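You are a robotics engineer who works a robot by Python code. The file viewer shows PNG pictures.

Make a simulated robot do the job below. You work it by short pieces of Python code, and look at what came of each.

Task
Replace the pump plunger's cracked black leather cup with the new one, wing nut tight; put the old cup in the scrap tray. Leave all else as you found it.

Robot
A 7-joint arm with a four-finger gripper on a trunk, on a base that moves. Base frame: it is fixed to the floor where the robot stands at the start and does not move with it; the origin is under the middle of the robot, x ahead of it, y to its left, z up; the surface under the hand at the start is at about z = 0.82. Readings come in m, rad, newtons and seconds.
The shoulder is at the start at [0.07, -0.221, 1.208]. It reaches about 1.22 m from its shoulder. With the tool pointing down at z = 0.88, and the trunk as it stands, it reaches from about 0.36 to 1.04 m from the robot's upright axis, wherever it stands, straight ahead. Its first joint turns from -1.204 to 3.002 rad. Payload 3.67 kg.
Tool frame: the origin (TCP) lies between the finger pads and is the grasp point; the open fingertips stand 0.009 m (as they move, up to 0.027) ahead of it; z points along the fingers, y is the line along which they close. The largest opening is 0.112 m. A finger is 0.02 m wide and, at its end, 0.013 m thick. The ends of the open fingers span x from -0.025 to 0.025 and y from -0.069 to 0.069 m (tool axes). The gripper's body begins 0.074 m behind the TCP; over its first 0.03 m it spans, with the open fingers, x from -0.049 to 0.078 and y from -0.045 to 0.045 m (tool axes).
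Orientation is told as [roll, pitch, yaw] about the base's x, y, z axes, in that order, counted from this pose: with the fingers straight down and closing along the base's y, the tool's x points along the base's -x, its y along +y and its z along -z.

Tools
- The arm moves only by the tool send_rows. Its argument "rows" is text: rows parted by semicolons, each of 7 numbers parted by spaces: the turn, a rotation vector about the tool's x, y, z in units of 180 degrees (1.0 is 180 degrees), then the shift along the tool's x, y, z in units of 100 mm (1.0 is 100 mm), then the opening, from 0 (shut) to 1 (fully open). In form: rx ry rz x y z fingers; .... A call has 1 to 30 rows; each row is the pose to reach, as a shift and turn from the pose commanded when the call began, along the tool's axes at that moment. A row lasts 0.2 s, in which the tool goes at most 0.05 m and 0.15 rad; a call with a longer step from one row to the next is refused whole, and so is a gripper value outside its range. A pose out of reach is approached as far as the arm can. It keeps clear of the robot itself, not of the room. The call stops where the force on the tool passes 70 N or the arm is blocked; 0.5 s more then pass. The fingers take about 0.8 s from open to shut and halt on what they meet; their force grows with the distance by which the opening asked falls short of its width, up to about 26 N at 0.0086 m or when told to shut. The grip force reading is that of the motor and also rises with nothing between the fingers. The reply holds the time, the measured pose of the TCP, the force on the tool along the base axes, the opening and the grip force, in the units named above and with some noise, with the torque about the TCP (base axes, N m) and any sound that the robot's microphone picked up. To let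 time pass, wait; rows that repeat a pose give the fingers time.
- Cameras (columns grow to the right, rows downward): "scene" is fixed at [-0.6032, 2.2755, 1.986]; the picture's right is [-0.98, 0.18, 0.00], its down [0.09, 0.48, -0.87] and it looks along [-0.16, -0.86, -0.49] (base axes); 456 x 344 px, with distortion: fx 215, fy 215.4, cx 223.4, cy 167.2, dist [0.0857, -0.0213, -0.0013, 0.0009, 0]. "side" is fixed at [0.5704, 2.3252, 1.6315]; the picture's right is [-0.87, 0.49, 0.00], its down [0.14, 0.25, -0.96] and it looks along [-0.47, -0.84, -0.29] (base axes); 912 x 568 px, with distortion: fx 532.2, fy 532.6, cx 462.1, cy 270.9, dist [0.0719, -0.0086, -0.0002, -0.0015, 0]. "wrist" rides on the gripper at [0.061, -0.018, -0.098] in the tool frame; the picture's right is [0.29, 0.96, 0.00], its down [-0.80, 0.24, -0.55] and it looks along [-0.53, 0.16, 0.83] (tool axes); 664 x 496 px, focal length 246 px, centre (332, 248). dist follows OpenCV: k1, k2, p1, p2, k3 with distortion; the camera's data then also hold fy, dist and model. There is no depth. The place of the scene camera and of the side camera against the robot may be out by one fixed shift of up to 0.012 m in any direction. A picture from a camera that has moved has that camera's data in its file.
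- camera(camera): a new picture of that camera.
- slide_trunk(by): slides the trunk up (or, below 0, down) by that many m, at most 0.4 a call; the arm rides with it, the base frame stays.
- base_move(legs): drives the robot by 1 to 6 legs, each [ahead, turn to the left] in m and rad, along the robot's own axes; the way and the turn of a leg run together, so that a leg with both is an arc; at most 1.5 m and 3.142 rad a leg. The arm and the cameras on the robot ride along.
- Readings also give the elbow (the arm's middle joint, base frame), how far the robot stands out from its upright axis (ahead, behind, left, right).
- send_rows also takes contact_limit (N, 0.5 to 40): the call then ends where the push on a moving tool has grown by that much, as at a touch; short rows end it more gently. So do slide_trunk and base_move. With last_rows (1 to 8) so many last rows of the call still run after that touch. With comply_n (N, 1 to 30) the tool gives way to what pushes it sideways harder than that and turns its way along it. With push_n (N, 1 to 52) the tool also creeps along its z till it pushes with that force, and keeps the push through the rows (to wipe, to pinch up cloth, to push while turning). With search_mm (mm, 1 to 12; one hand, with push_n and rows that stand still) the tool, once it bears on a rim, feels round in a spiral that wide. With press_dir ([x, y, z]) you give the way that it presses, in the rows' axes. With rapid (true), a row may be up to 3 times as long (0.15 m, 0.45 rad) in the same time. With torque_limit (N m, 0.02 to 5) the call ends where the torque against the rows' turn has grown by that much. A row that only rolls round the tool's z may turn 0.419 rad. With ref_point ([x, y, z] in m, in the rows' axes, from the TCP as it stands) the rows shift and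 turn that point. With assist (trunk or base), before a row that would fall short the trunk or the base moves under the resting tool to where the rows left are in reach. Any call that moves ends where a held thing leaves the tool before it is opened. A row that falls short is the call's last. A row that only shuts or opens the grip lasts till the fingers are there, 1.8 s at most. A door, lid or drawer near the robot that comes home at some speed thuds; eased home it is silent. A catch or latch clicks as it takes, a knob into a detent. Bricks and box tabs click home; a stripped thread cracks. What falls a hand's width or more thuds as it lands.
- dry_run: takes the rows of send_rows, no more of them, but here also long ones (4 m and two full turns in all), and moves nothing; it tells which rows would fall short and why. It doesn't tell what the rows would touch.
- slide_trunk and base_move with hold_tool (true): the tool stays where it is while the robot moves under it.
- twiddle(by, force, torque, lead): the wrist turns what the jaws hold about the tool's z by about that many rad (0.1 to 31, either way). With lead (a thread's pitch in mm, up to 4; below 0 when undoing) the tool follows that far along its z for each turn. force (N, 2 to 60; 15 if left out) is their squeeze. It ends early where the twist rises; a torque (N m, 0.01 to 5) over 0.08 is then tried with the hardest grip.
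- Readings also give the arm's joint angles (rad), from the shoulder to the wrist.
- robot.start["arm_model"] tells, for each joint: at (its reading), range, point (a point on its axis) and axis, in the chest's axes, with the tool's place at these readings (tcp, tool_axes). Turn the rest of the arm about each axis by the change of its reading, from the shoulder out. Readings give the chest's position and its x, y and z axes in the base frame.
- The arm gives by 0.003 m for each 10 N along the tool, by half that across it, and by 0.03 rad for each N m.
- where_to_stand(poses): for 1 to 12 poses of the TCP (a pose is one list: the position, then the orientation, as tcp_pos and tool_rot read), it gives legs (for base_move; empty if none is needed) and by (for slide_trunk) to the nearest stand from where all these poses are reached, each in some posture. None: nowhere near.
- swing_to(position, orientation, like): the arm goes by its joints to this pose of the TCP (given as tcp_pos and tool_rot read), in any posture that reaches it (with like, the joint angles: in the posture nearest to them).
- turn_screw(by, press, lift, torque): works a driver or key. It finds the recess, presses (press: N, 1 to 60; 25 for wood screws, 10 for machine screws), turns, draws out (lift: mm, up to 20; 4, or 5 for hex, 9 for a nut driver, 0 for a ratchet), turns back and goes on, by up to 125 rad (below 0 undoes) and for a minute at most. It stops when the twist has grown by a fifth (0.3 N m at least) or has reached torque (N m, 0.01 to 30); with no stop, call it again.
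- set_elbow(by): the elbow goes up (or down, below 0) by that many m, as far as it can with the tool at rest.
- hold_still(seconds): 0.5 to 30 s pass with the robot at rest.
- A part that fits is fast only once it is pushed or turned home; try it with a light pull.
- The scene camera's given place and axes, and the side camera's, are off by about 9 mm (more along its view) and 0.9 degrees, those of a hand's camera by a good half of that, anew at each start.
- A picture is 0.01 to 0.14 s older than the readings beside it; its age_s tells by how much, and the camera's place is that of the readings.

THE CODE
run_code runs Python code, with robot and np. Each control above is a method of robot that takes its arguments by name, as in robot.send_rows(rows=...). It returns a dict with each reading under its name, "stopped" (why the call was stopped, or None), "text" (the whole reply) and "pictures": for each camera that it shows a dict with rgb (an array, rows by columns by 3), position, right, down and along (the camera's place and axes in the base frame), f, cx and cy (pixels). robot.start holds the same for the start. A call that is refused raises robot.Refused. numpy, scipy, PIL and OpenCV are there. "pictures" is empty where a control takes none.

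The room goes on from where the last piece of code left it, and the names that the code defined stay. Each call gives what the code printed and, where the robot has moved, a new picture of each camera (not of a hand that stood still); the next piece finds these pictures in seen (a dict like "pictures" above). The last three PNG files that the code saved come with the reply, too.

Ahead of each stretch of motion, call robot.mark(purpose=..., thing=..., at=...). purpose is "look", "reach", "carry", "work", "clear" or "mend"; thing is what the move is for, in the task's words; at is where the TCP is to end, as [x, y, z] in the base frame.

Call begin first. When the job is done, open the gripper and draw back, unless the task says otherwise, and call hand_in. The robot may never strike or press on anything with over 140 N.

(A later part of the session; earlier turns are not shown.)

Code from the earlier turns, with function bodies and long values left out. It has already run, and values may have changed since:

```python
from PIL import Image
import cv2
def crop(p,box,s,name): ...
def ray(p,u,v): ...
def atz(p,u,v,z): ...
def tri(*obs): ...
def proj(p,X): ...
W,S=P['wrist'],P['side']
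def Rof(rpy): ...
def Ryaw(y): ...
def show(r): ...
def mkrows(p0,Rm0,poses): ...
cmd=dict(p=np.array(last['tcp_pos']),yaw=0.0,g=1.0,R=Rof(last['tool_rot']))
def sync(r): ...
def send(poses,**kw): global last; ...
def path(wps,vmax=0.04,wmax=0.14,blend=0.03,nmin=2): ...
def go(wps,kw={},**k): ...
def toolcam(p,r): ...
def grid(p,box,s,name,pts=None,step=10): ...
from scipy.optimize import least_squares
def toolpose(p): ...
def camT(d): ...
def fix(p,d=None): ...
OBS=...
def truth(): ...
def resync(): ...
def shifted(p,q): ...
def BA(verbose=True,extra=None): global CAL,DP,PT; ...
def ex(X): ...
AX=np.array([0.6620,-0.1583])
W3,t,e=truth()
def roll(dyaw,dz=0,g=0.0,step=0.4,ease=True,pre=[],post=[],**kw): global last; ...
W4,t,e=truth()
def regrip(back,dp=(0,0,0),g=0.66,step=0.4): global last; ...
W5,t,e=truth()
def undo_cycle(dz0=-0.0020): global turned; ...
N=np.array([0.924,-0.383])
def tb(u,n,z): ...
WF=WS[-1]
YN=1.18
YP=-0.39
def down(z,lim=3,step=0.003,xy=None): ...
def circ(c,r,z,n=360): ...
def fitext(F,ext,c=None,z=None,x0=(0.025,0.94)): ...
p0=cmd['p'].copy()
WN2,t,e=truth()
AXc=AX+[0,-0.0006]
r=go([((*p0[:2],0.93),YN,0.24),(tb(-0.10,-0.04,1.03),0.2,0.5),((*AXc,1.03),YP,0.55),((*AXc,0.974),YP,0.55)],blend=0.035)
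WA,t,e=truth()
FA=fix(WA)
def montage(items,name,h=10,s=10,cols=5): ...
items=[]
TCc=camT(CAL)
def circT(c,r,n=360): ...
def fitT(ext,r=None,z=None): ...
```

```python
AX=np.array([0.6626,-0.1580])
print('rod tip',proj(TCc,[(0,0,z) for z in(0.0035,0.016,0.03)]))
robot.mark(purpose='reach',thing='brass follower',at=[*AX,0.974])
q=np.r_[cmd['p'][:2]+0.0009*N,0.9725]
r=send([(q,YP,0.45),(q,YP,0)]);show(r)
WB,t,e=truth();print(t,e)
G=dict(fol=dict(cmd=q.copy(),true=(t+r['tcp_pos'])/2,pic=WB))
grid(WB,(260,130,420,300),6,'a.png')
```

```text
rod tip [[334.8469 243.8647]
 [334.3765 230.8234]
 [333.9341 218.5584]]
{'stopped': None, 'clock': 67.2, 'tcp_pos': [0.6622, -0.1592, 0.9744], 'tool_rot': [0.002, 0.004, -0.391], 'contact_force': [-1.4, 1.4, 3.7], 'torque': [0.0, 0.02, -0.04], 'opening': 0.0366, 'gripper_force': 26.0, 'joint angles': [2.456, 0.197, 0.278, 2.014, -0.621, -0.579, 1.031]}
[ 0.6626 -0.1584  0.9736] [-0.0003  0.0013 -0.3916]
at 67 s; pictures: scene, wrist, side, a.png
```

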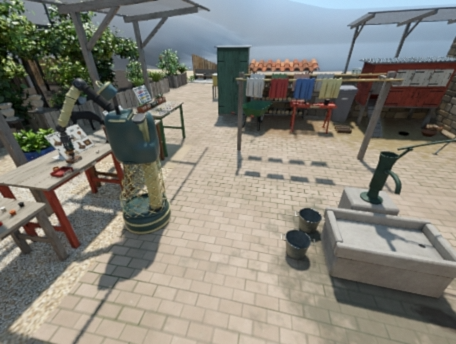

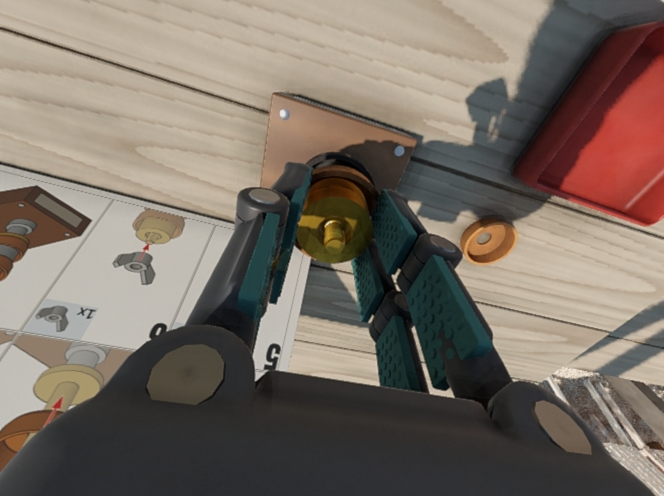

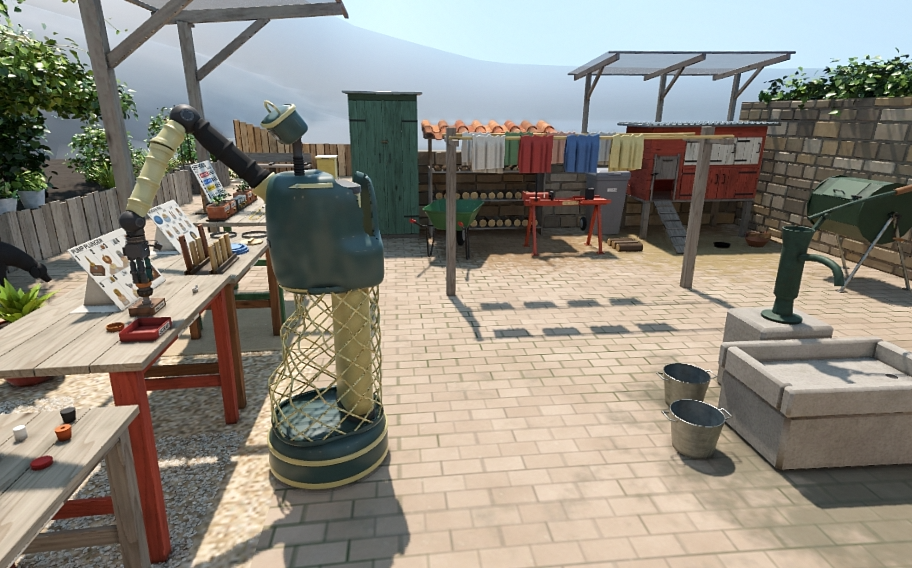

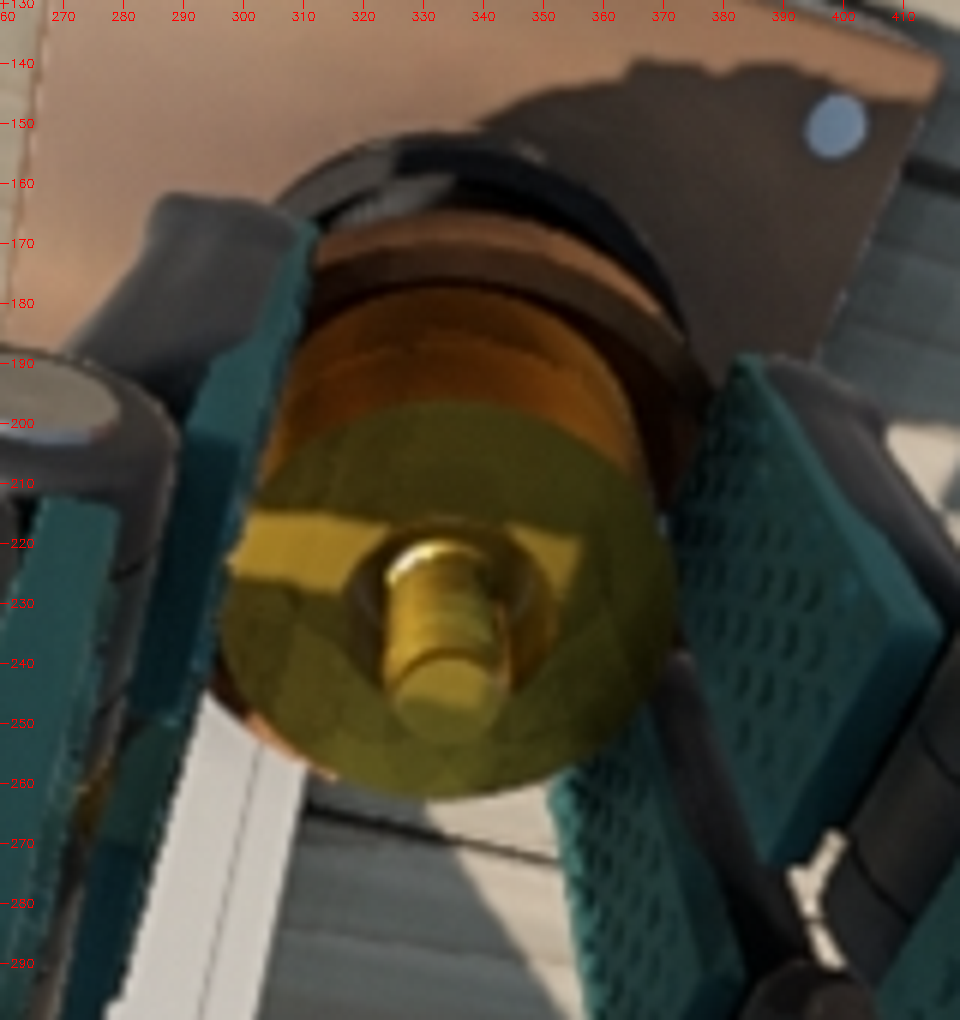

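```python
def liftgo(rise,wps,**k):
    p0=cmd['p'].copy();yw=cmd['yaw'];g=cmd['g']
    zs=[];z=0;st=0.004
    while z<rise-1e-6: z=min(rise,z+st);zs.append(z);st=min(0.016,st*1.8)
    pre=[(p0+[0,0,z],yw,g) for z in zs]
    cmd['p']=pre[-1][0];ps=path(wps,**k);cmd['p']=p0
    assert len(pre+ps)<=30
    r=send(pre+ps);show(r);return r
SPOT=dict(fol=(-0.23,0.012),cup=(-0.135,-0.09),spa=(-0.135,0.012))
u,n=SPOT['fol']
robot.mark(purpose='carry',thing='brass follower',at=tb(u,n,0.862).tolist())
r=liftgo(0.046,[((*cmd['p'][:2],1.045),YP,0),(tb(u+0.04,n,1.03),YP,0),(tb(u,n,0.94),YP,0),(tb(u,n,0.878),YP,0)],blend=0.05)
WC0,t,e=truth();print(t,e)
if not r['stopped']:
    r=down(0.85,step=0.004)
    WC1,t,e=truth();print(t,e,cmd['p'])
    G['fol'].update(park=cmd['p'].copy(),parktrue=(t+r['tcp_pos'])/2,pic2=WC1)
    grid(WC1,(260,130,420,300),6,'a.png')
```

```text
{'stopped': None, 'clock': 71.0, 'tcp_pos': [0.5847, -0.374, 0.8791], 'tool_rot': [0.002, 0.004, -0.391], 'contact_force': [0.0, 0.2, -2.5], 'torque': [0.01, 0.0, -0.01], 'opening': 0.0366, 'gripper_force': 25.7, 'joint angles': [2.431, 0.436, -0.065, 2.133, -0.888, -0.367, 0.902]}
[ 0.5853 -0.3731  0.8774] [ 0.0014  0.0022 -0.3923]
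{'stopped': "stopped in row 7: the force on the tool changed by as much as was asked; the commanded pose now lies on the row's line, as far along as the tool got", 'clock': 73.0, 'tcp_pos': [0.584, -0.3734, 0.8621], 'tool_rot': [0.001, 0.004, -0.391], 'contact_force': [0.6, -0.1, -2.5], 'torque': [-0.04, 0.04, -0.03], 'opening': 0.0366, 'gripper_force': 26.2, 'joint angles': [2.395, 0.422, -0.072, 2.124, -0.892, -0.332, 0.908]}
[ 0.5863 -0.3753  0.8601] [-0.0011  0.0008 -0.3924] [ 0.5856 -0.3751  0.8611]
at 73 s; pictures: scene, wrist, side, a.png
```

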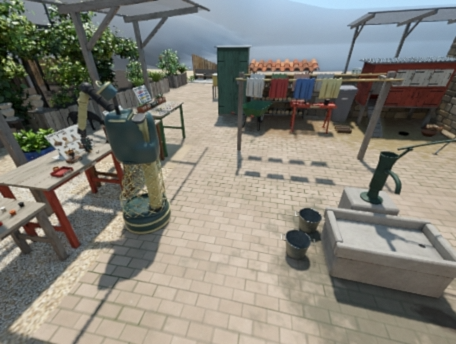

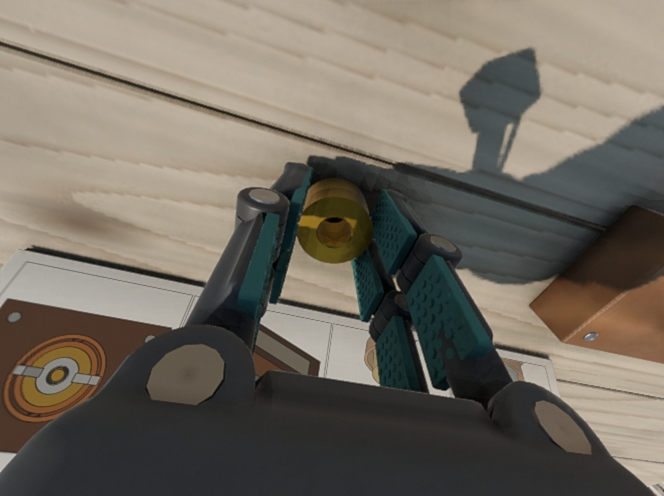

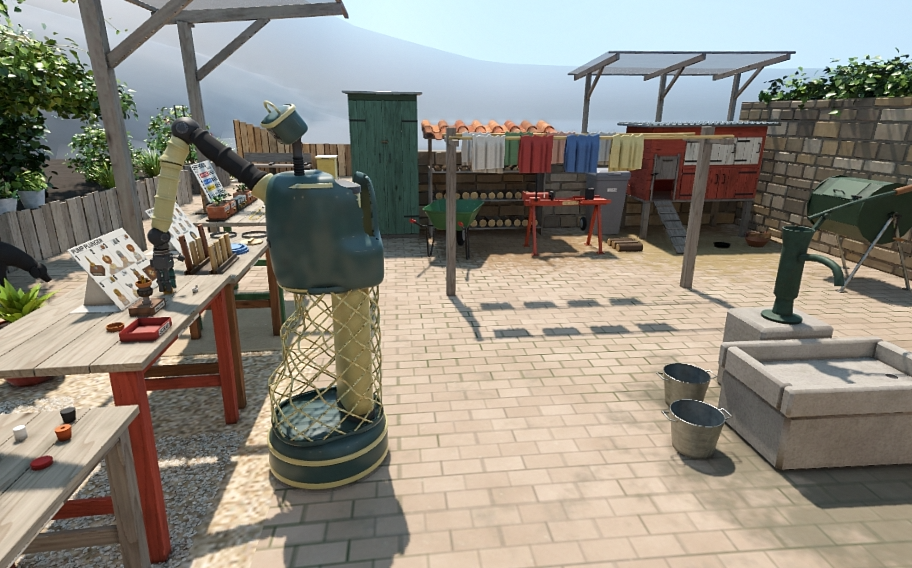

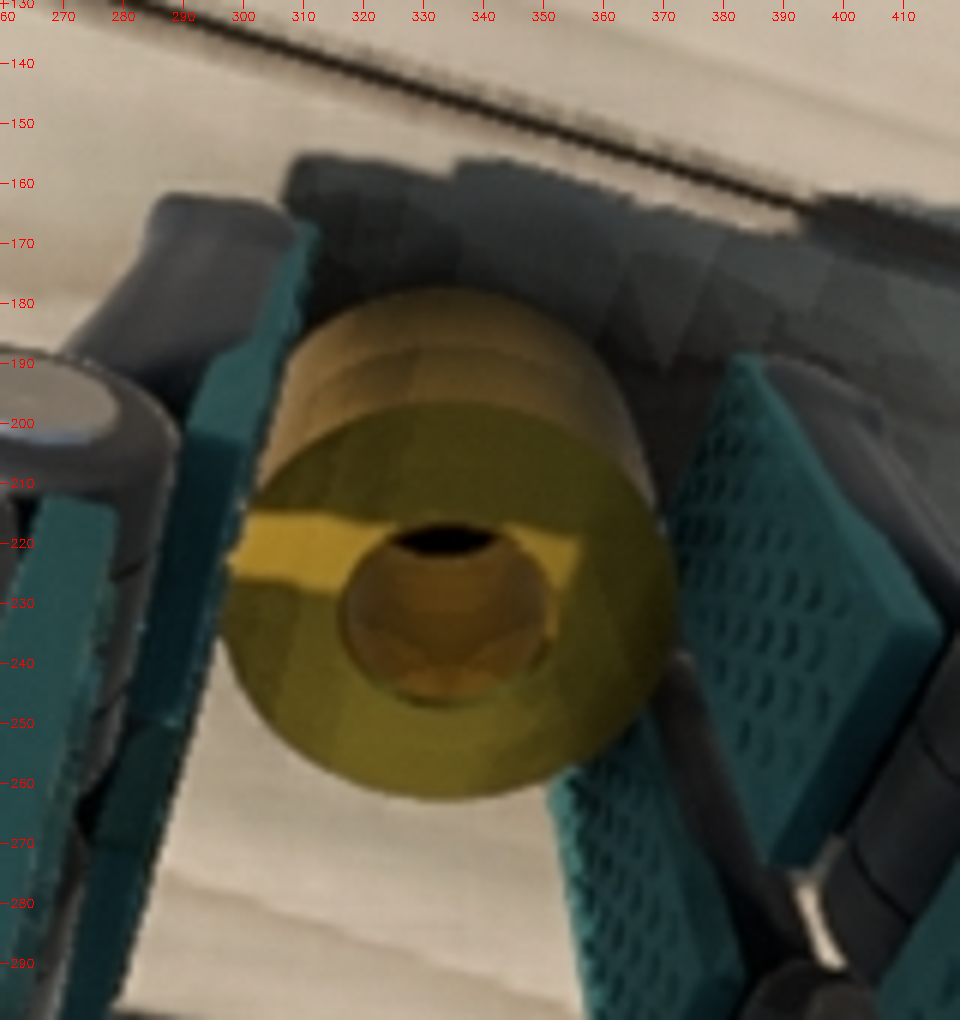

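```python
def release(g,thing):
    robot.mark(purpose='clear',thing=thing,at=[*cmd['p'][:2],cmd['p'][2]+0.05])
    r=send([(cmd['p'].copy(),cmd['yaw'],g)]);show(r);return truth()
WC2,t,e=release(0.47,'brass follower');G['fol']['pic3']=WC2
AXc=AX+np.array([0.0002,-0.0009])
robot.mark(purpose='reach',thing='upper leather cup',at=[*AX,0.958])
p0=cmd['p'].copy()
r=go([((*p0[:2],0.93),YP,0.48),(tb(-0.09,0.003,1.025),YP,0.66),((*AXc,1.025),YP,0.68),((*AXc,0.957),YP,0.68)],blend=0.035)
WD,t,e=truth();print(t,e)
FD=fix(WD)
grid(WD,(260,130,420,300),6,'a.png',np.vstack([proj(FD,circ(AX,r_,z,40)) for r_,z in[(0.0285,0.9455),(0.0042,0.973)]]))
grid(WC2,(260,130,420,300),6,'b.png')
```

```text
{'stopped': None, 'clock': 73.5, 'tcp_pos': [0.5863, -0.3736, 0.8616], 'tool_rot': [0.002, 0.004, -0.391], 'contact_force': [0.3, 0.6, -0.9], 'torque': [0.01, -0.02, 0.0], 'opening': 0.0531, 'gripper_force': 0.0, 'joint angles': [2.396, 0.422, -0.07, 2.124, -0.89, -0.333, 0.908]}
{'stopped': None, 'clock': 76.4, 'tcp_pos': [0.6631, -0.1573, 0.9584], 'tool_rot': [0.0, -0.002, -0.393], 'contact_force': [0.9, 1.4, -0.2], 'torque': [-0.02, 0.0, 0.0], 'opening': 0.0754, 'gripper_force': 0.2, 'joint angles': [2.433, 0.183, 0.271, 2.016, -0.634, -0.546, 1.047]}
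[ 0.663  -0.1573  0.9568] [ 0.0012 -0.0027 -0.3945]
at 76 s; pictures: scene, wrist, side, a.png, b.png
```

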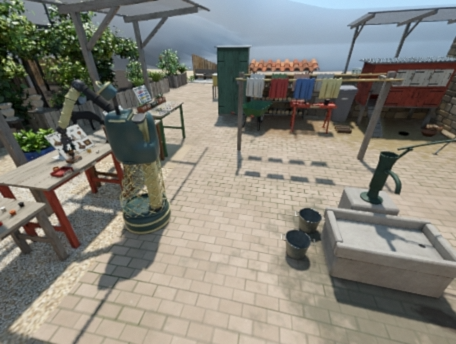

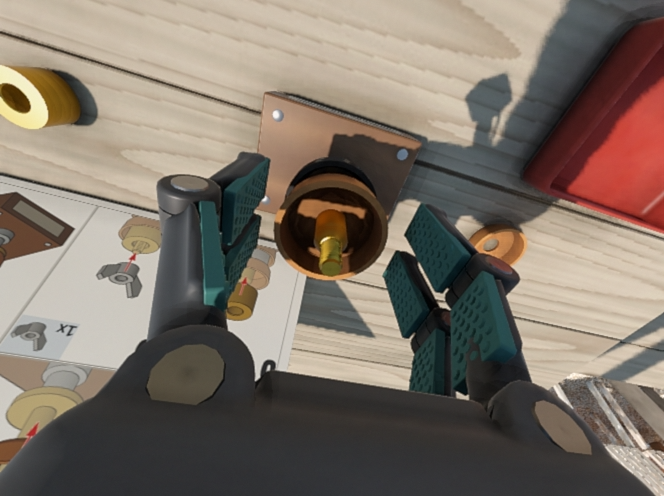

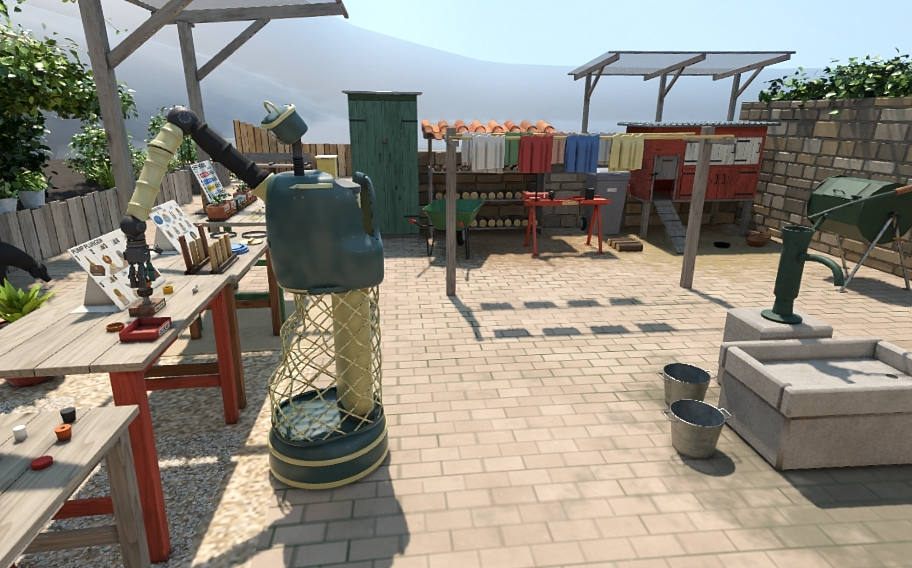

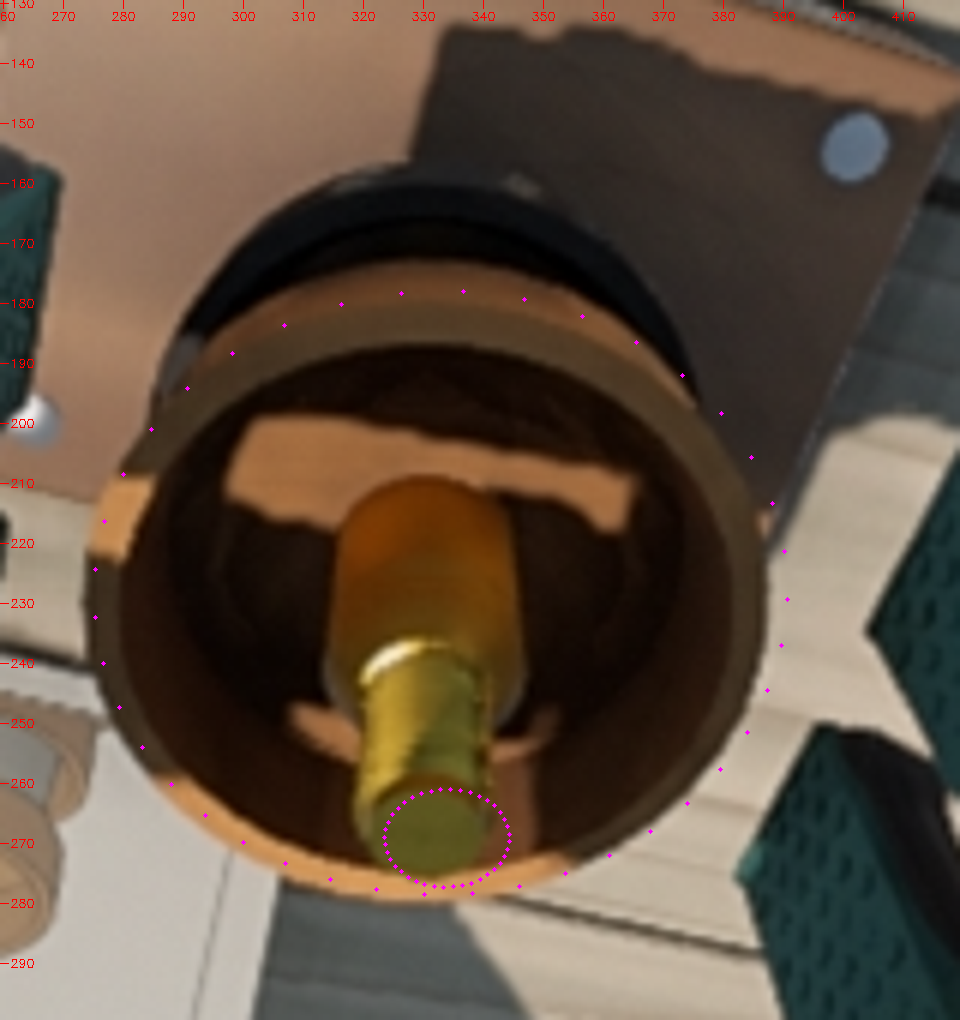

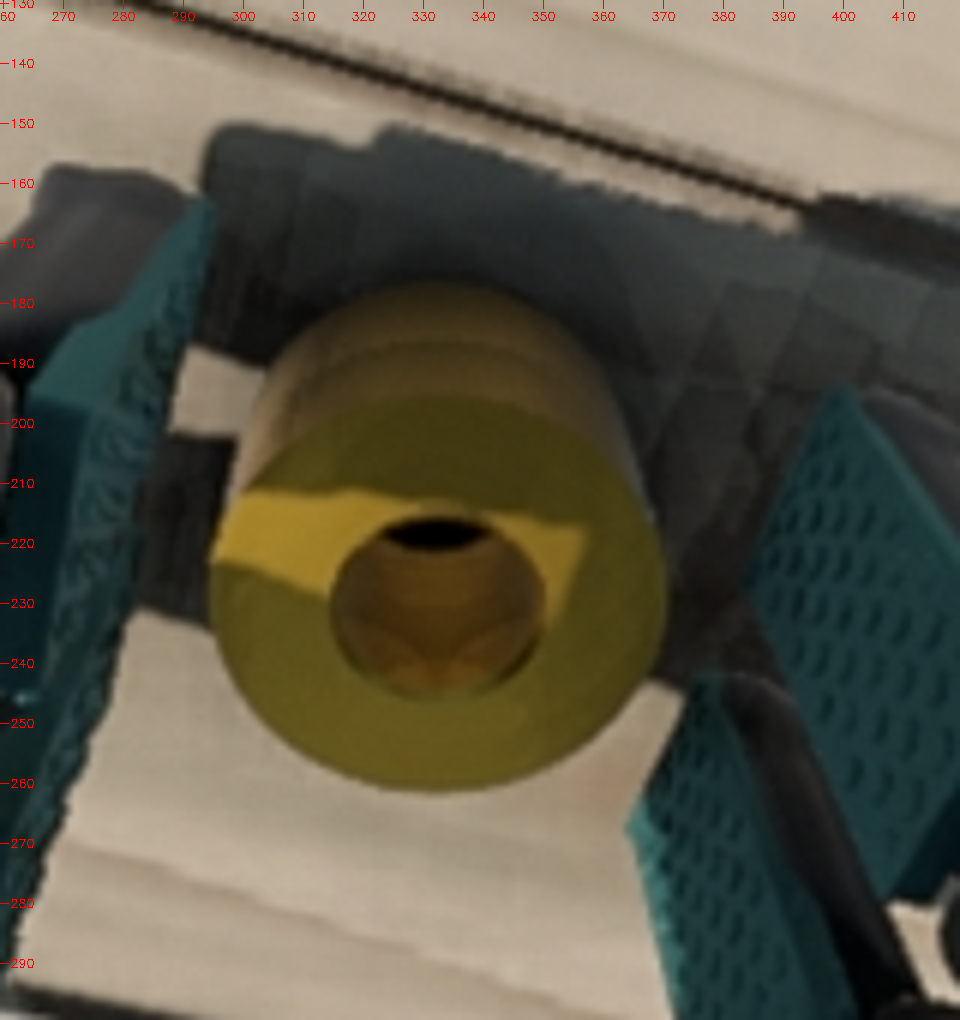

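```python
c,_=fitT((273.5,387.2,180.2,279.7),r=0.0285);print('rim',c,_)
c2,_=fitT((273.5,387.2,180.2,279.7),z=0.0118);print('rim',c2,_)
tp,_=fitT((321.5,340.3,260.5,276),z=-0.0152);print('tip',tp,_)
print('shoulder',fitT((313.5,347,None,None),z=0.002))
def corr(off): 
    d=cmd['R']@np.array([off[0],off[1],0.]);return d
d=corr([(c2[0]+tp[0])/2,(c2[1]+tp[1])/2]);print(d)
q=cmd['p']+d*0.9
r=send([(q,YP,0.58),(q,YP,0)]);show(r)
WE,t,e=truth();print(t,e)
G['cup']=dict(cmd=q.copy(),true=(t+r['tcp_pos'])/2,pic=WE)
grid(WE,(260,130,420,300),6,'a.png')
```

```text
rim [-0.0015 -0.0017  0.0122] [-0.1944  0.1953  0.1992 -0.2572]
rim [-0.0013 -0.0017  0.0284] [-0.1944  0.1953  0.1992 -0.2572]
tip [-0.0005 -0.0019  0.0039] [-0.1616  0.1618  0.2006 -0.2094]
shoulder (array([-0.0026, -0.0015,  0.0079]), array([-0.,  0.]))
[ 0.0001 -0.002   0.    ]
{'stopped': None, 'clock': 77.3, 'tcp_pos': [0.6628, -0.1597, 0.9574], 'tool_rot': [0.004, 0.002, -0.395], 'contact_force': [-0.1, 1.1, 0.2], 'torque': [0.04, 0.03, -0.03], 'opening': 0.0544, 'gripper_force': 25.9, 'joint angles': [2.433, 0.188, 0.269, 2.016, -0.634, -0.546, 1.044]}
[ 0.6633 -0.1599  0.9575] [ 0.0024 -0.0014 -0.3966]
at 77 s; pictures: scene, wrist, side, a.png
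```

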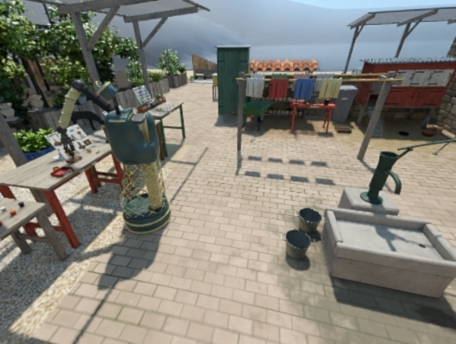

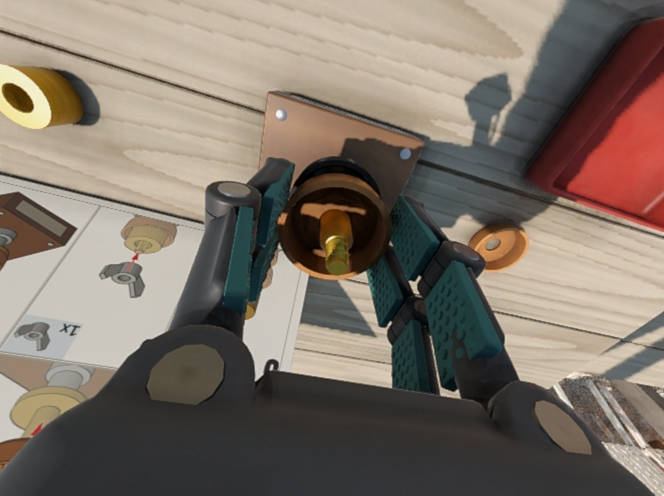

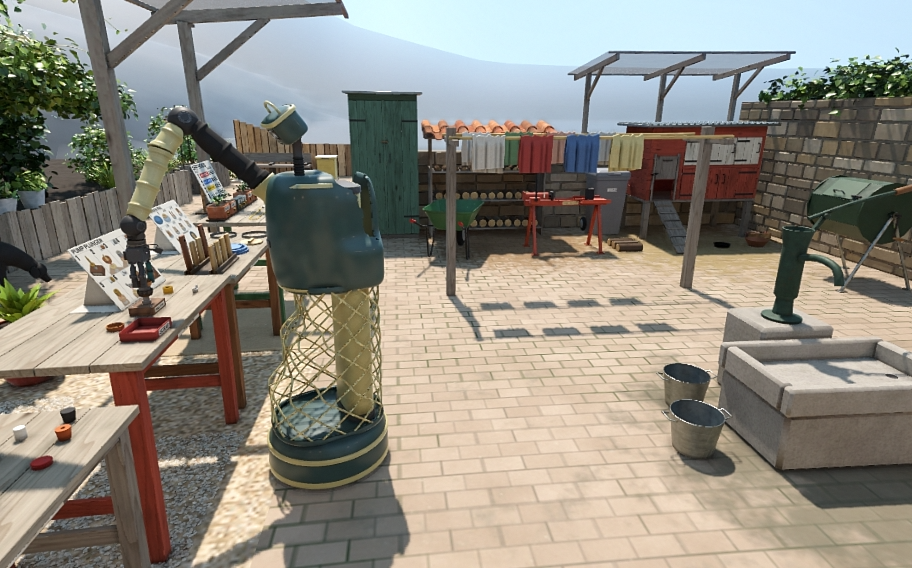

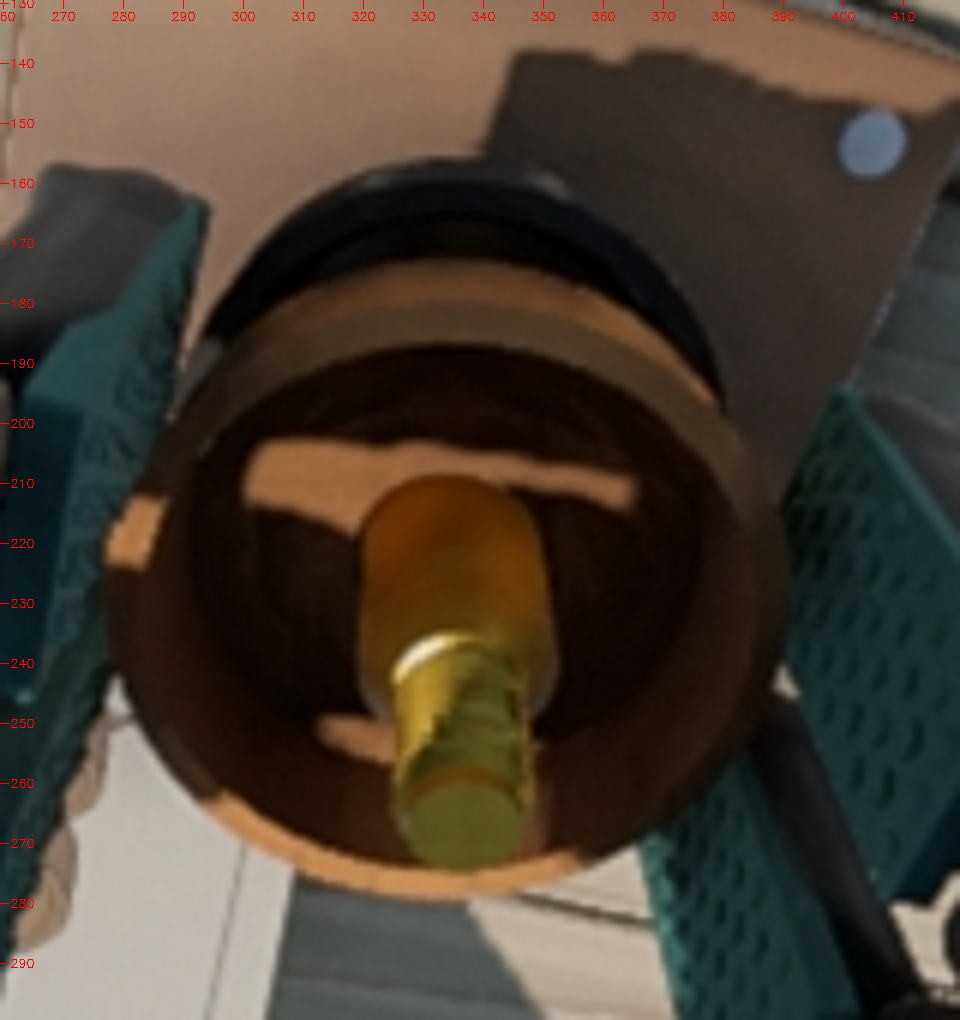

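```python
u,n=SPOT['cup']
robot.mark(purpose='carry',thing='upper leather cup',at=tb(u,n,0.848).tolist())
r=liftgo(0.05,[((*cmd['p'][:2],1.03),YP,0),(tb(u+0.02,n+0.015,1.01),YP,0),(tb(u,n,0.93),YP,0),(tb(u,n,0.863),YP,0)],blend=0.04)
WG0,t,e=truth();print(t,e)
grid(WG0,(260,130,420,300),6,'a.png')
if not r['stopped'] and r['opening']>0.05:
    r=down(0.84,step=0.003)
    WG1,t,e=truth();print(t,e,cmd['p'])
    G['cup'].update(park=cmd['p'].copy(),parktrue=(t+r['tcp_pos'])/2,pic2=WG1)
    grid(WG1,(260,130,420,300),6,'b.png')
```

```text
{'stopped': None, 'clock': 80.8, 'tcp_pos': [0.528, -0.2453, 0.8631], 'tool_rot': [0.002, 0.0, -0.395], 'contact_force': [-0.6, 0.1, -0.3], 'torque': [0.03, -0.02, 0.0], 'opening': 0.0544, 'gripper_force': 25.8, 'joint angles': [2.386, 0.108, 0.0, 2.306, -0.785, -0.108, 1.101]}
[ 0.5283 -0.2468  0.863 ] [ 0.0033 -0.0014 -0.3961]
{'stopped': "stopped in row 7: the force on the tool changed by as much as was asked; the commanded pose now lies on the row's line, as far along as the tool got", 'clock': 82.6, 'tcp_pos': [0.5283, -0.247, 0.8496], 'tool_rot': [0.002, 0.0, -0.395], 'contact_force': [-0.1, 0.7, 1.3], 'torque': [-0.02, 0.01, 0.0], 'opening': 0.0544, 'gripper_force': 25.9, 'joint angles': [2.353, 0.089, -0.014, 2.297, -0.78, -0.073, 1.101]}
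[ 0.5282 -0.247   0.8488] [ 0.0033 -0.0016 -0.3965] [ 0.5277 -0.2483  0.8492]
at 83 s; pictures: scene, wrist, side, a.png, b.png
```

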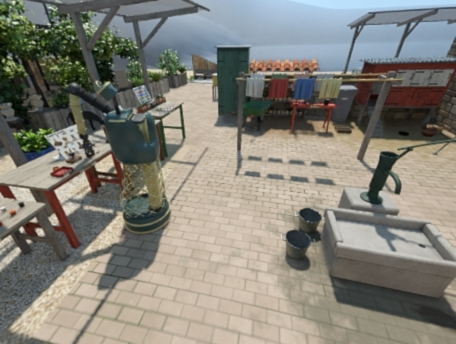

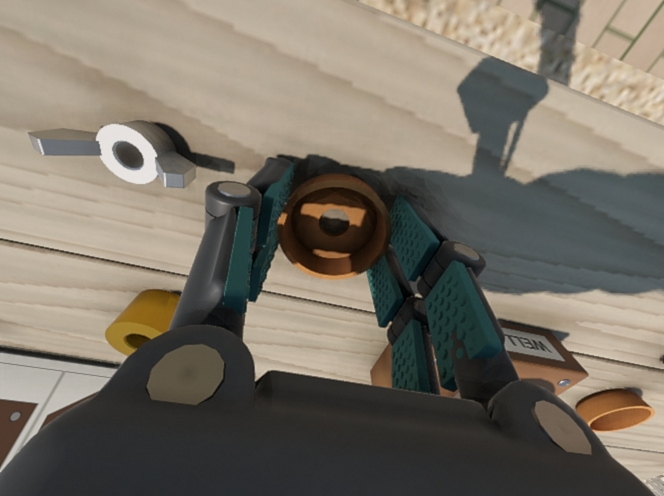

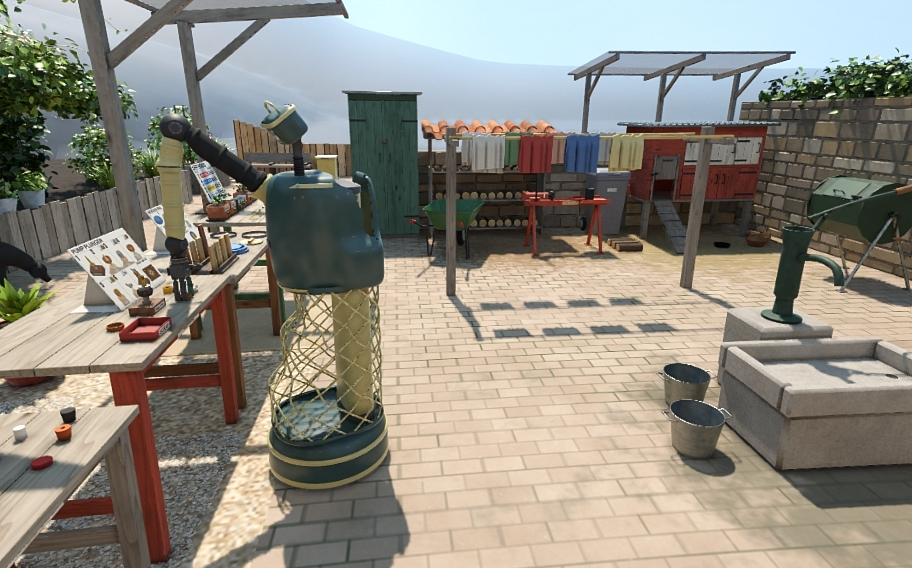

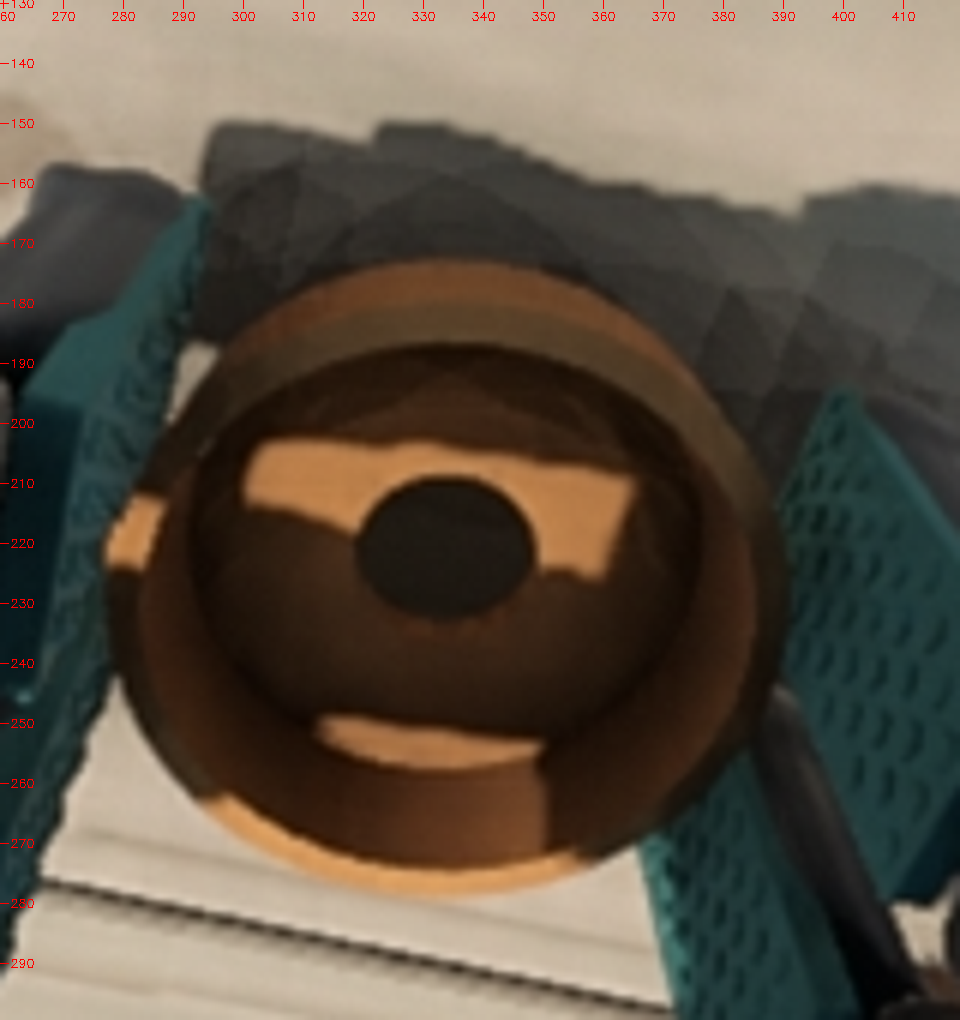

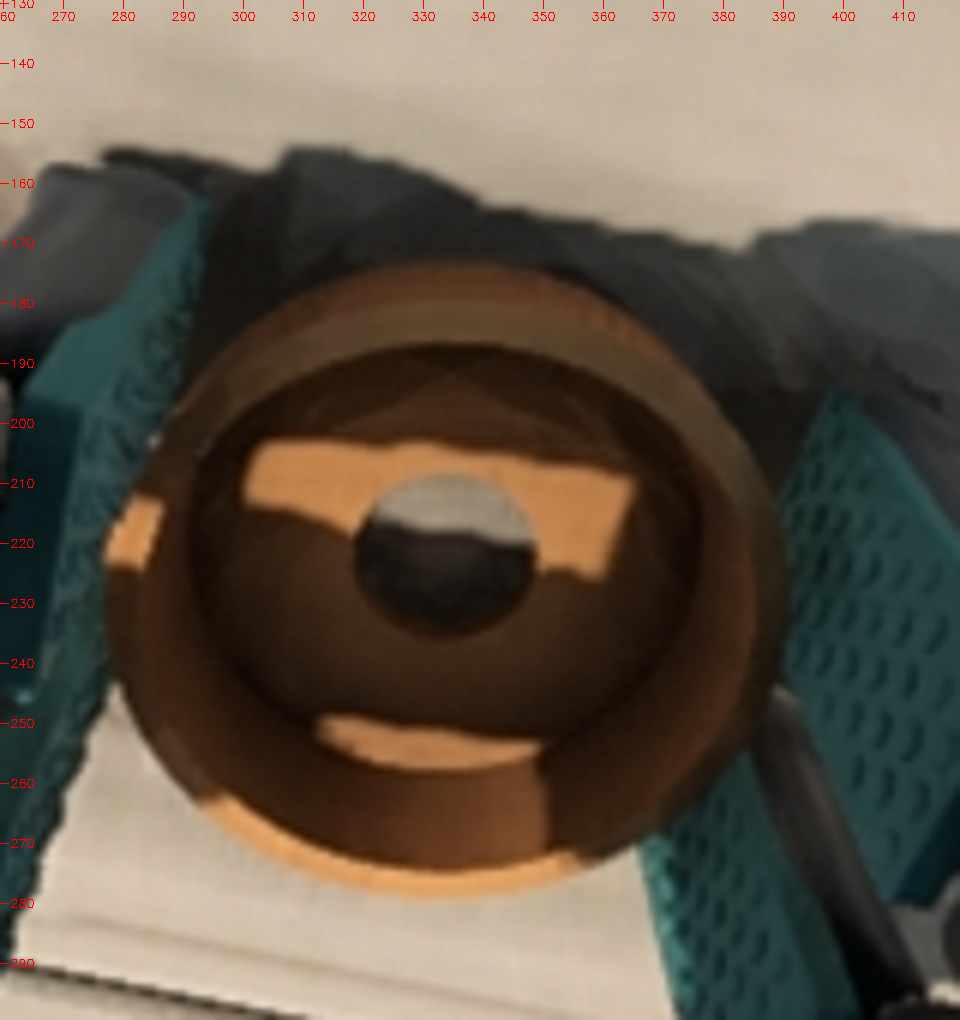

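```python
WG2,t,e=release(0.6,'upper leather cup');G['cup']['pic3']=WG2
AXc=G['cup']['cmd'][:2]+np.array([0.0002,0.0003]);print(AXc)
robot.mark(purpose='reach',thing='spacer',at=[*AX,0.942])
p0=cmd['p'].copy()
r=go([((*p0[:2],0.92),YP,0.6),(tb(-0.07,-0.05,1.025),YP,0.6),((*AXc,1.025),YP,0.6),((*AXc,0.942),YP,0.6)],blend=0.035)
WH,t,e=truth();print(t,e)
FH=fix(WH)
grid(WH,(260,130,420,320),6,'a.png',np.vstack([proj(FH,circ(AX,r_,z,40)) for r_,z in[(0.0285,0.9125),(0.021,0.9285),(0.0039,0.973)]]))
grid(WG2,(260,130,420,300),6,'b.png')
```

```text
{'stopped': None, 'clock': 83.2, 'tcp_pos': [0.528, -0.2465, 0.8477], 'tool_rot': [0.002, 0.002, -0.395], 'contact_force': [0.9, -0.1, 0.2], 'torque': [0.0, -0.03, 0.01], 'opening': 0.067, 'gripper_force': 0.0, 'joint angles': [2.353, 0.087, -0.012, 2.297, -0.778, -0.073, 1.101]}
[ 0.6631 -0.1604]
{'stopped': None, 'clock': 85.9, 'tcp_pos': [0.6622, -0.159, 0.9417], 'tool_rot': [0.002, 0.002, -0.395], 'contact_force': [-0.1, -0.8, -0.3], 'torque': [-0.01, -0.01, -0.01], 'opening': 0.067, 'gripper_force': 0.1, 'joint angles': [2.41, 0.171, 0.257, 2.016, -0.632, -0.515, 1.044]}
[ 0.663  -0.1601  0.9414] [ 0.0014 -0.0027 -0.3963]
at 86 s; pictures: scene, wrist, side, a.png, b.png
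```

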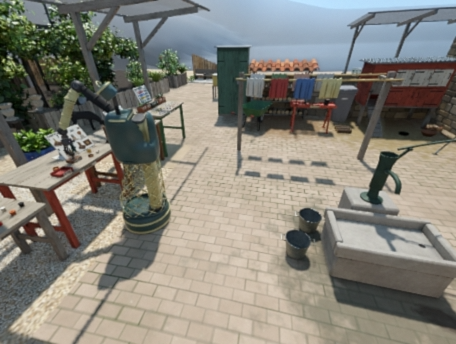

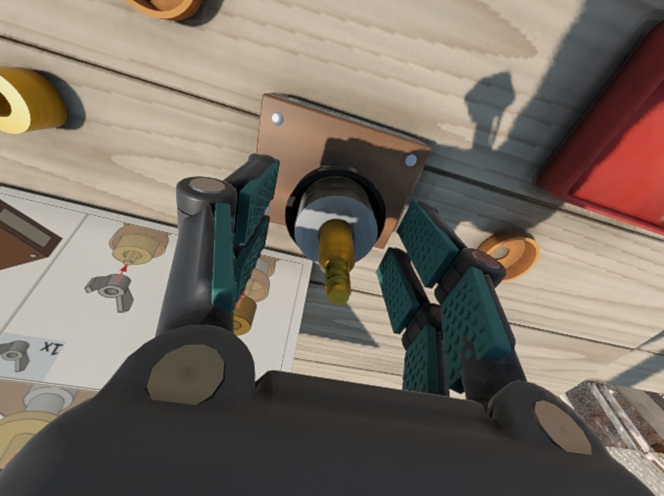

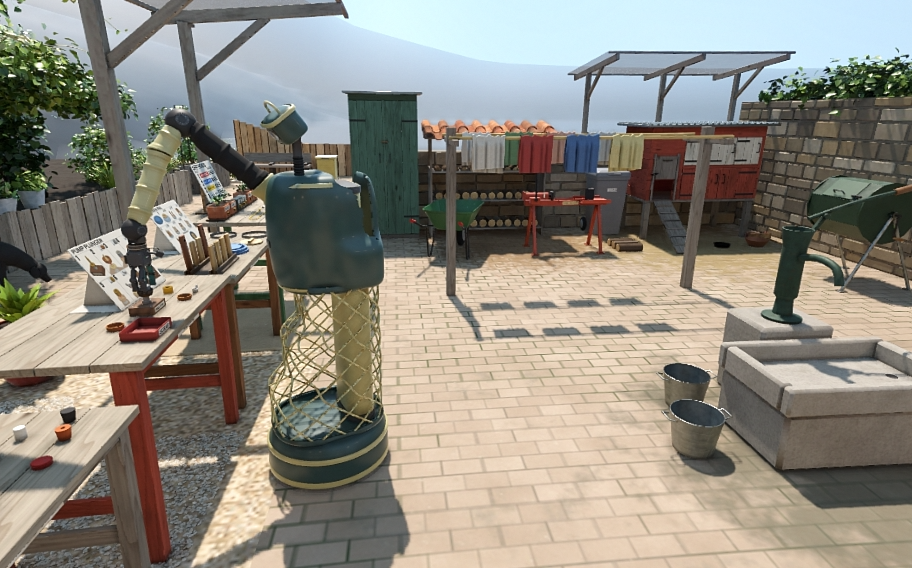

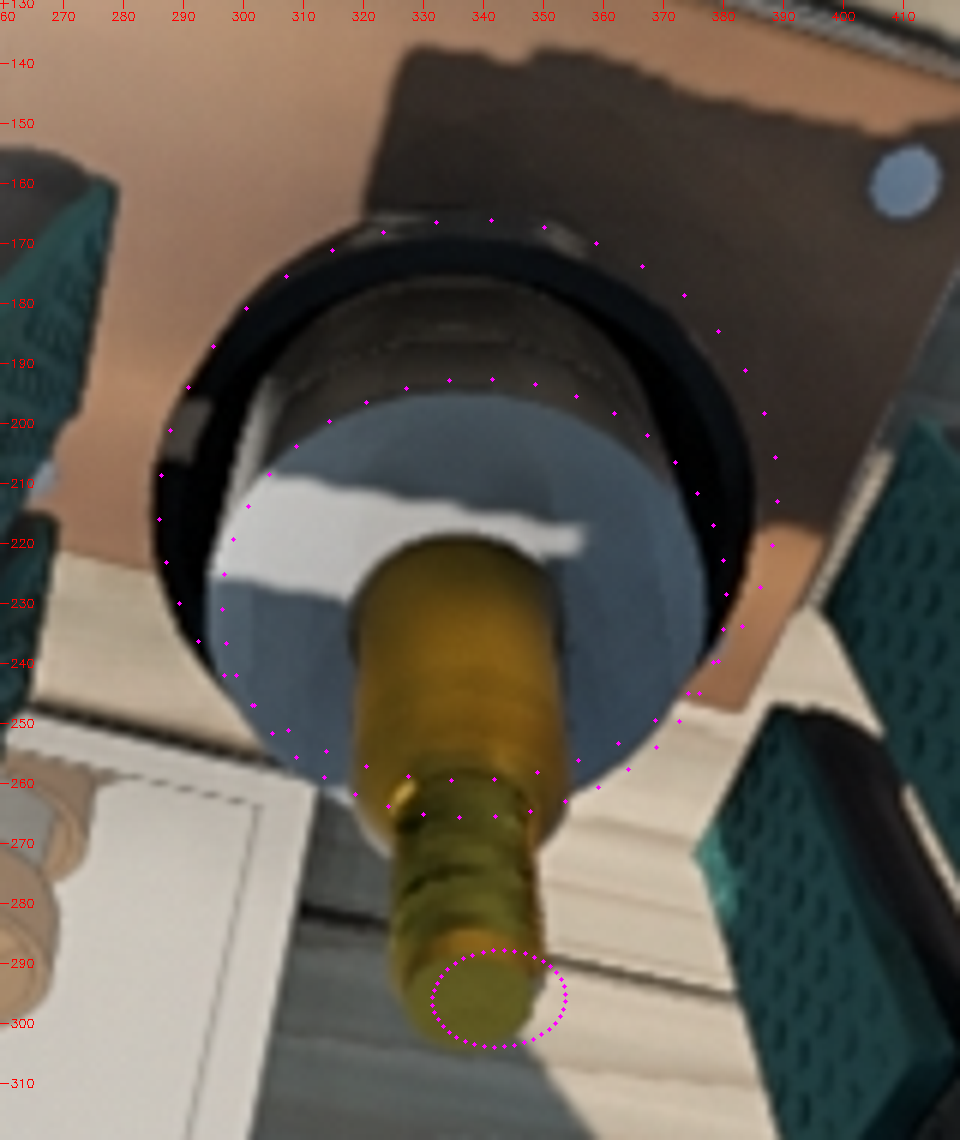

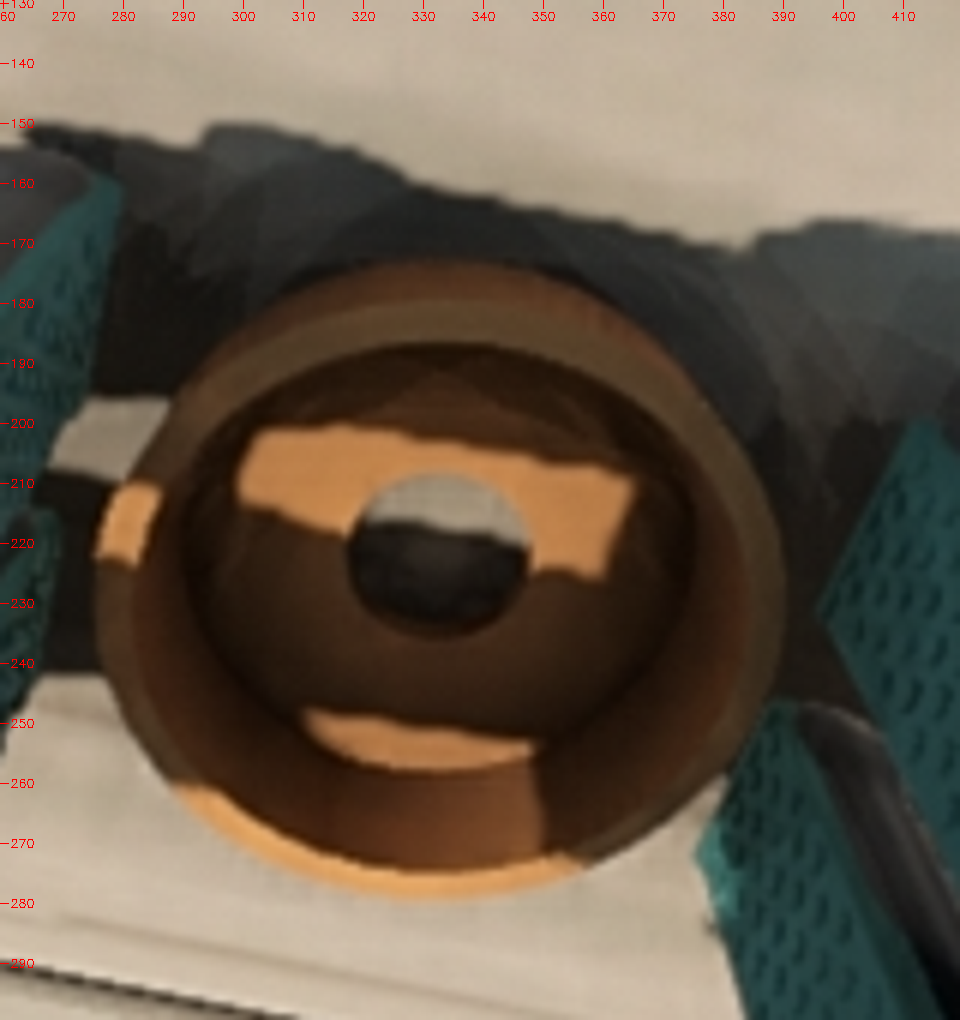

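```python
cr,_=fitT((284.8,385.3,169,None),r=0.0285);print('black rim',cr)
cs,_=fitT((293.7,377.5,195.2,None),z=0.0132);print('spacer',cs)
tp,_=fitT((327,348.5,289,305),z=-0.0313);print('tip',tp,_)
off=(cs[:2]+tp[:2])/2;d=corr(off);print(d)
if cr[2]>0.0275:
    q=cmd['p']+d*0.8
    r=send([(q,YP,0.48),(q,YP,0)]);show(r)
    WI,t,e=truth();print(t,e)
    G['spa']=dict(cmd=q.copy(),true=(t+r['tcp_pos'])/2,pic=WI)
    grid(WI,(260,130,420,320),6,'a.png')
```

```text
black rim [-0.0012  0.0011  0.0316]
spacer [-0.0006  0.0008  0.0211]
tip [-0.0001  0.0004  0.0038] [-0.0997  0.0997  0.1343 -0.141 ]
[0.0006 0.0004 0.    ]
{'stopped': None, 'clock': 86.8, 'tcp_pos': [0.6627, -0.1587, 0.9432], 'tool_rot': [0.002, 0.002, -0.395], 'contact_force': [-0.6, 0.8, 0.6], 'torque': [-0.02, 0.01, -0.03], 'opening': 0.0391, 'gripper_force': 25.9, 'joint angles': [2.41, 0.171, 0.257, 2.012, -0.63, -0.517, 1.042]}
[ 0.6631 -0.16    0.9428] [ 0.0025 -0.0016 -0.396 ]
at 87 s; pictures: scene, wrist, side, a.png
```

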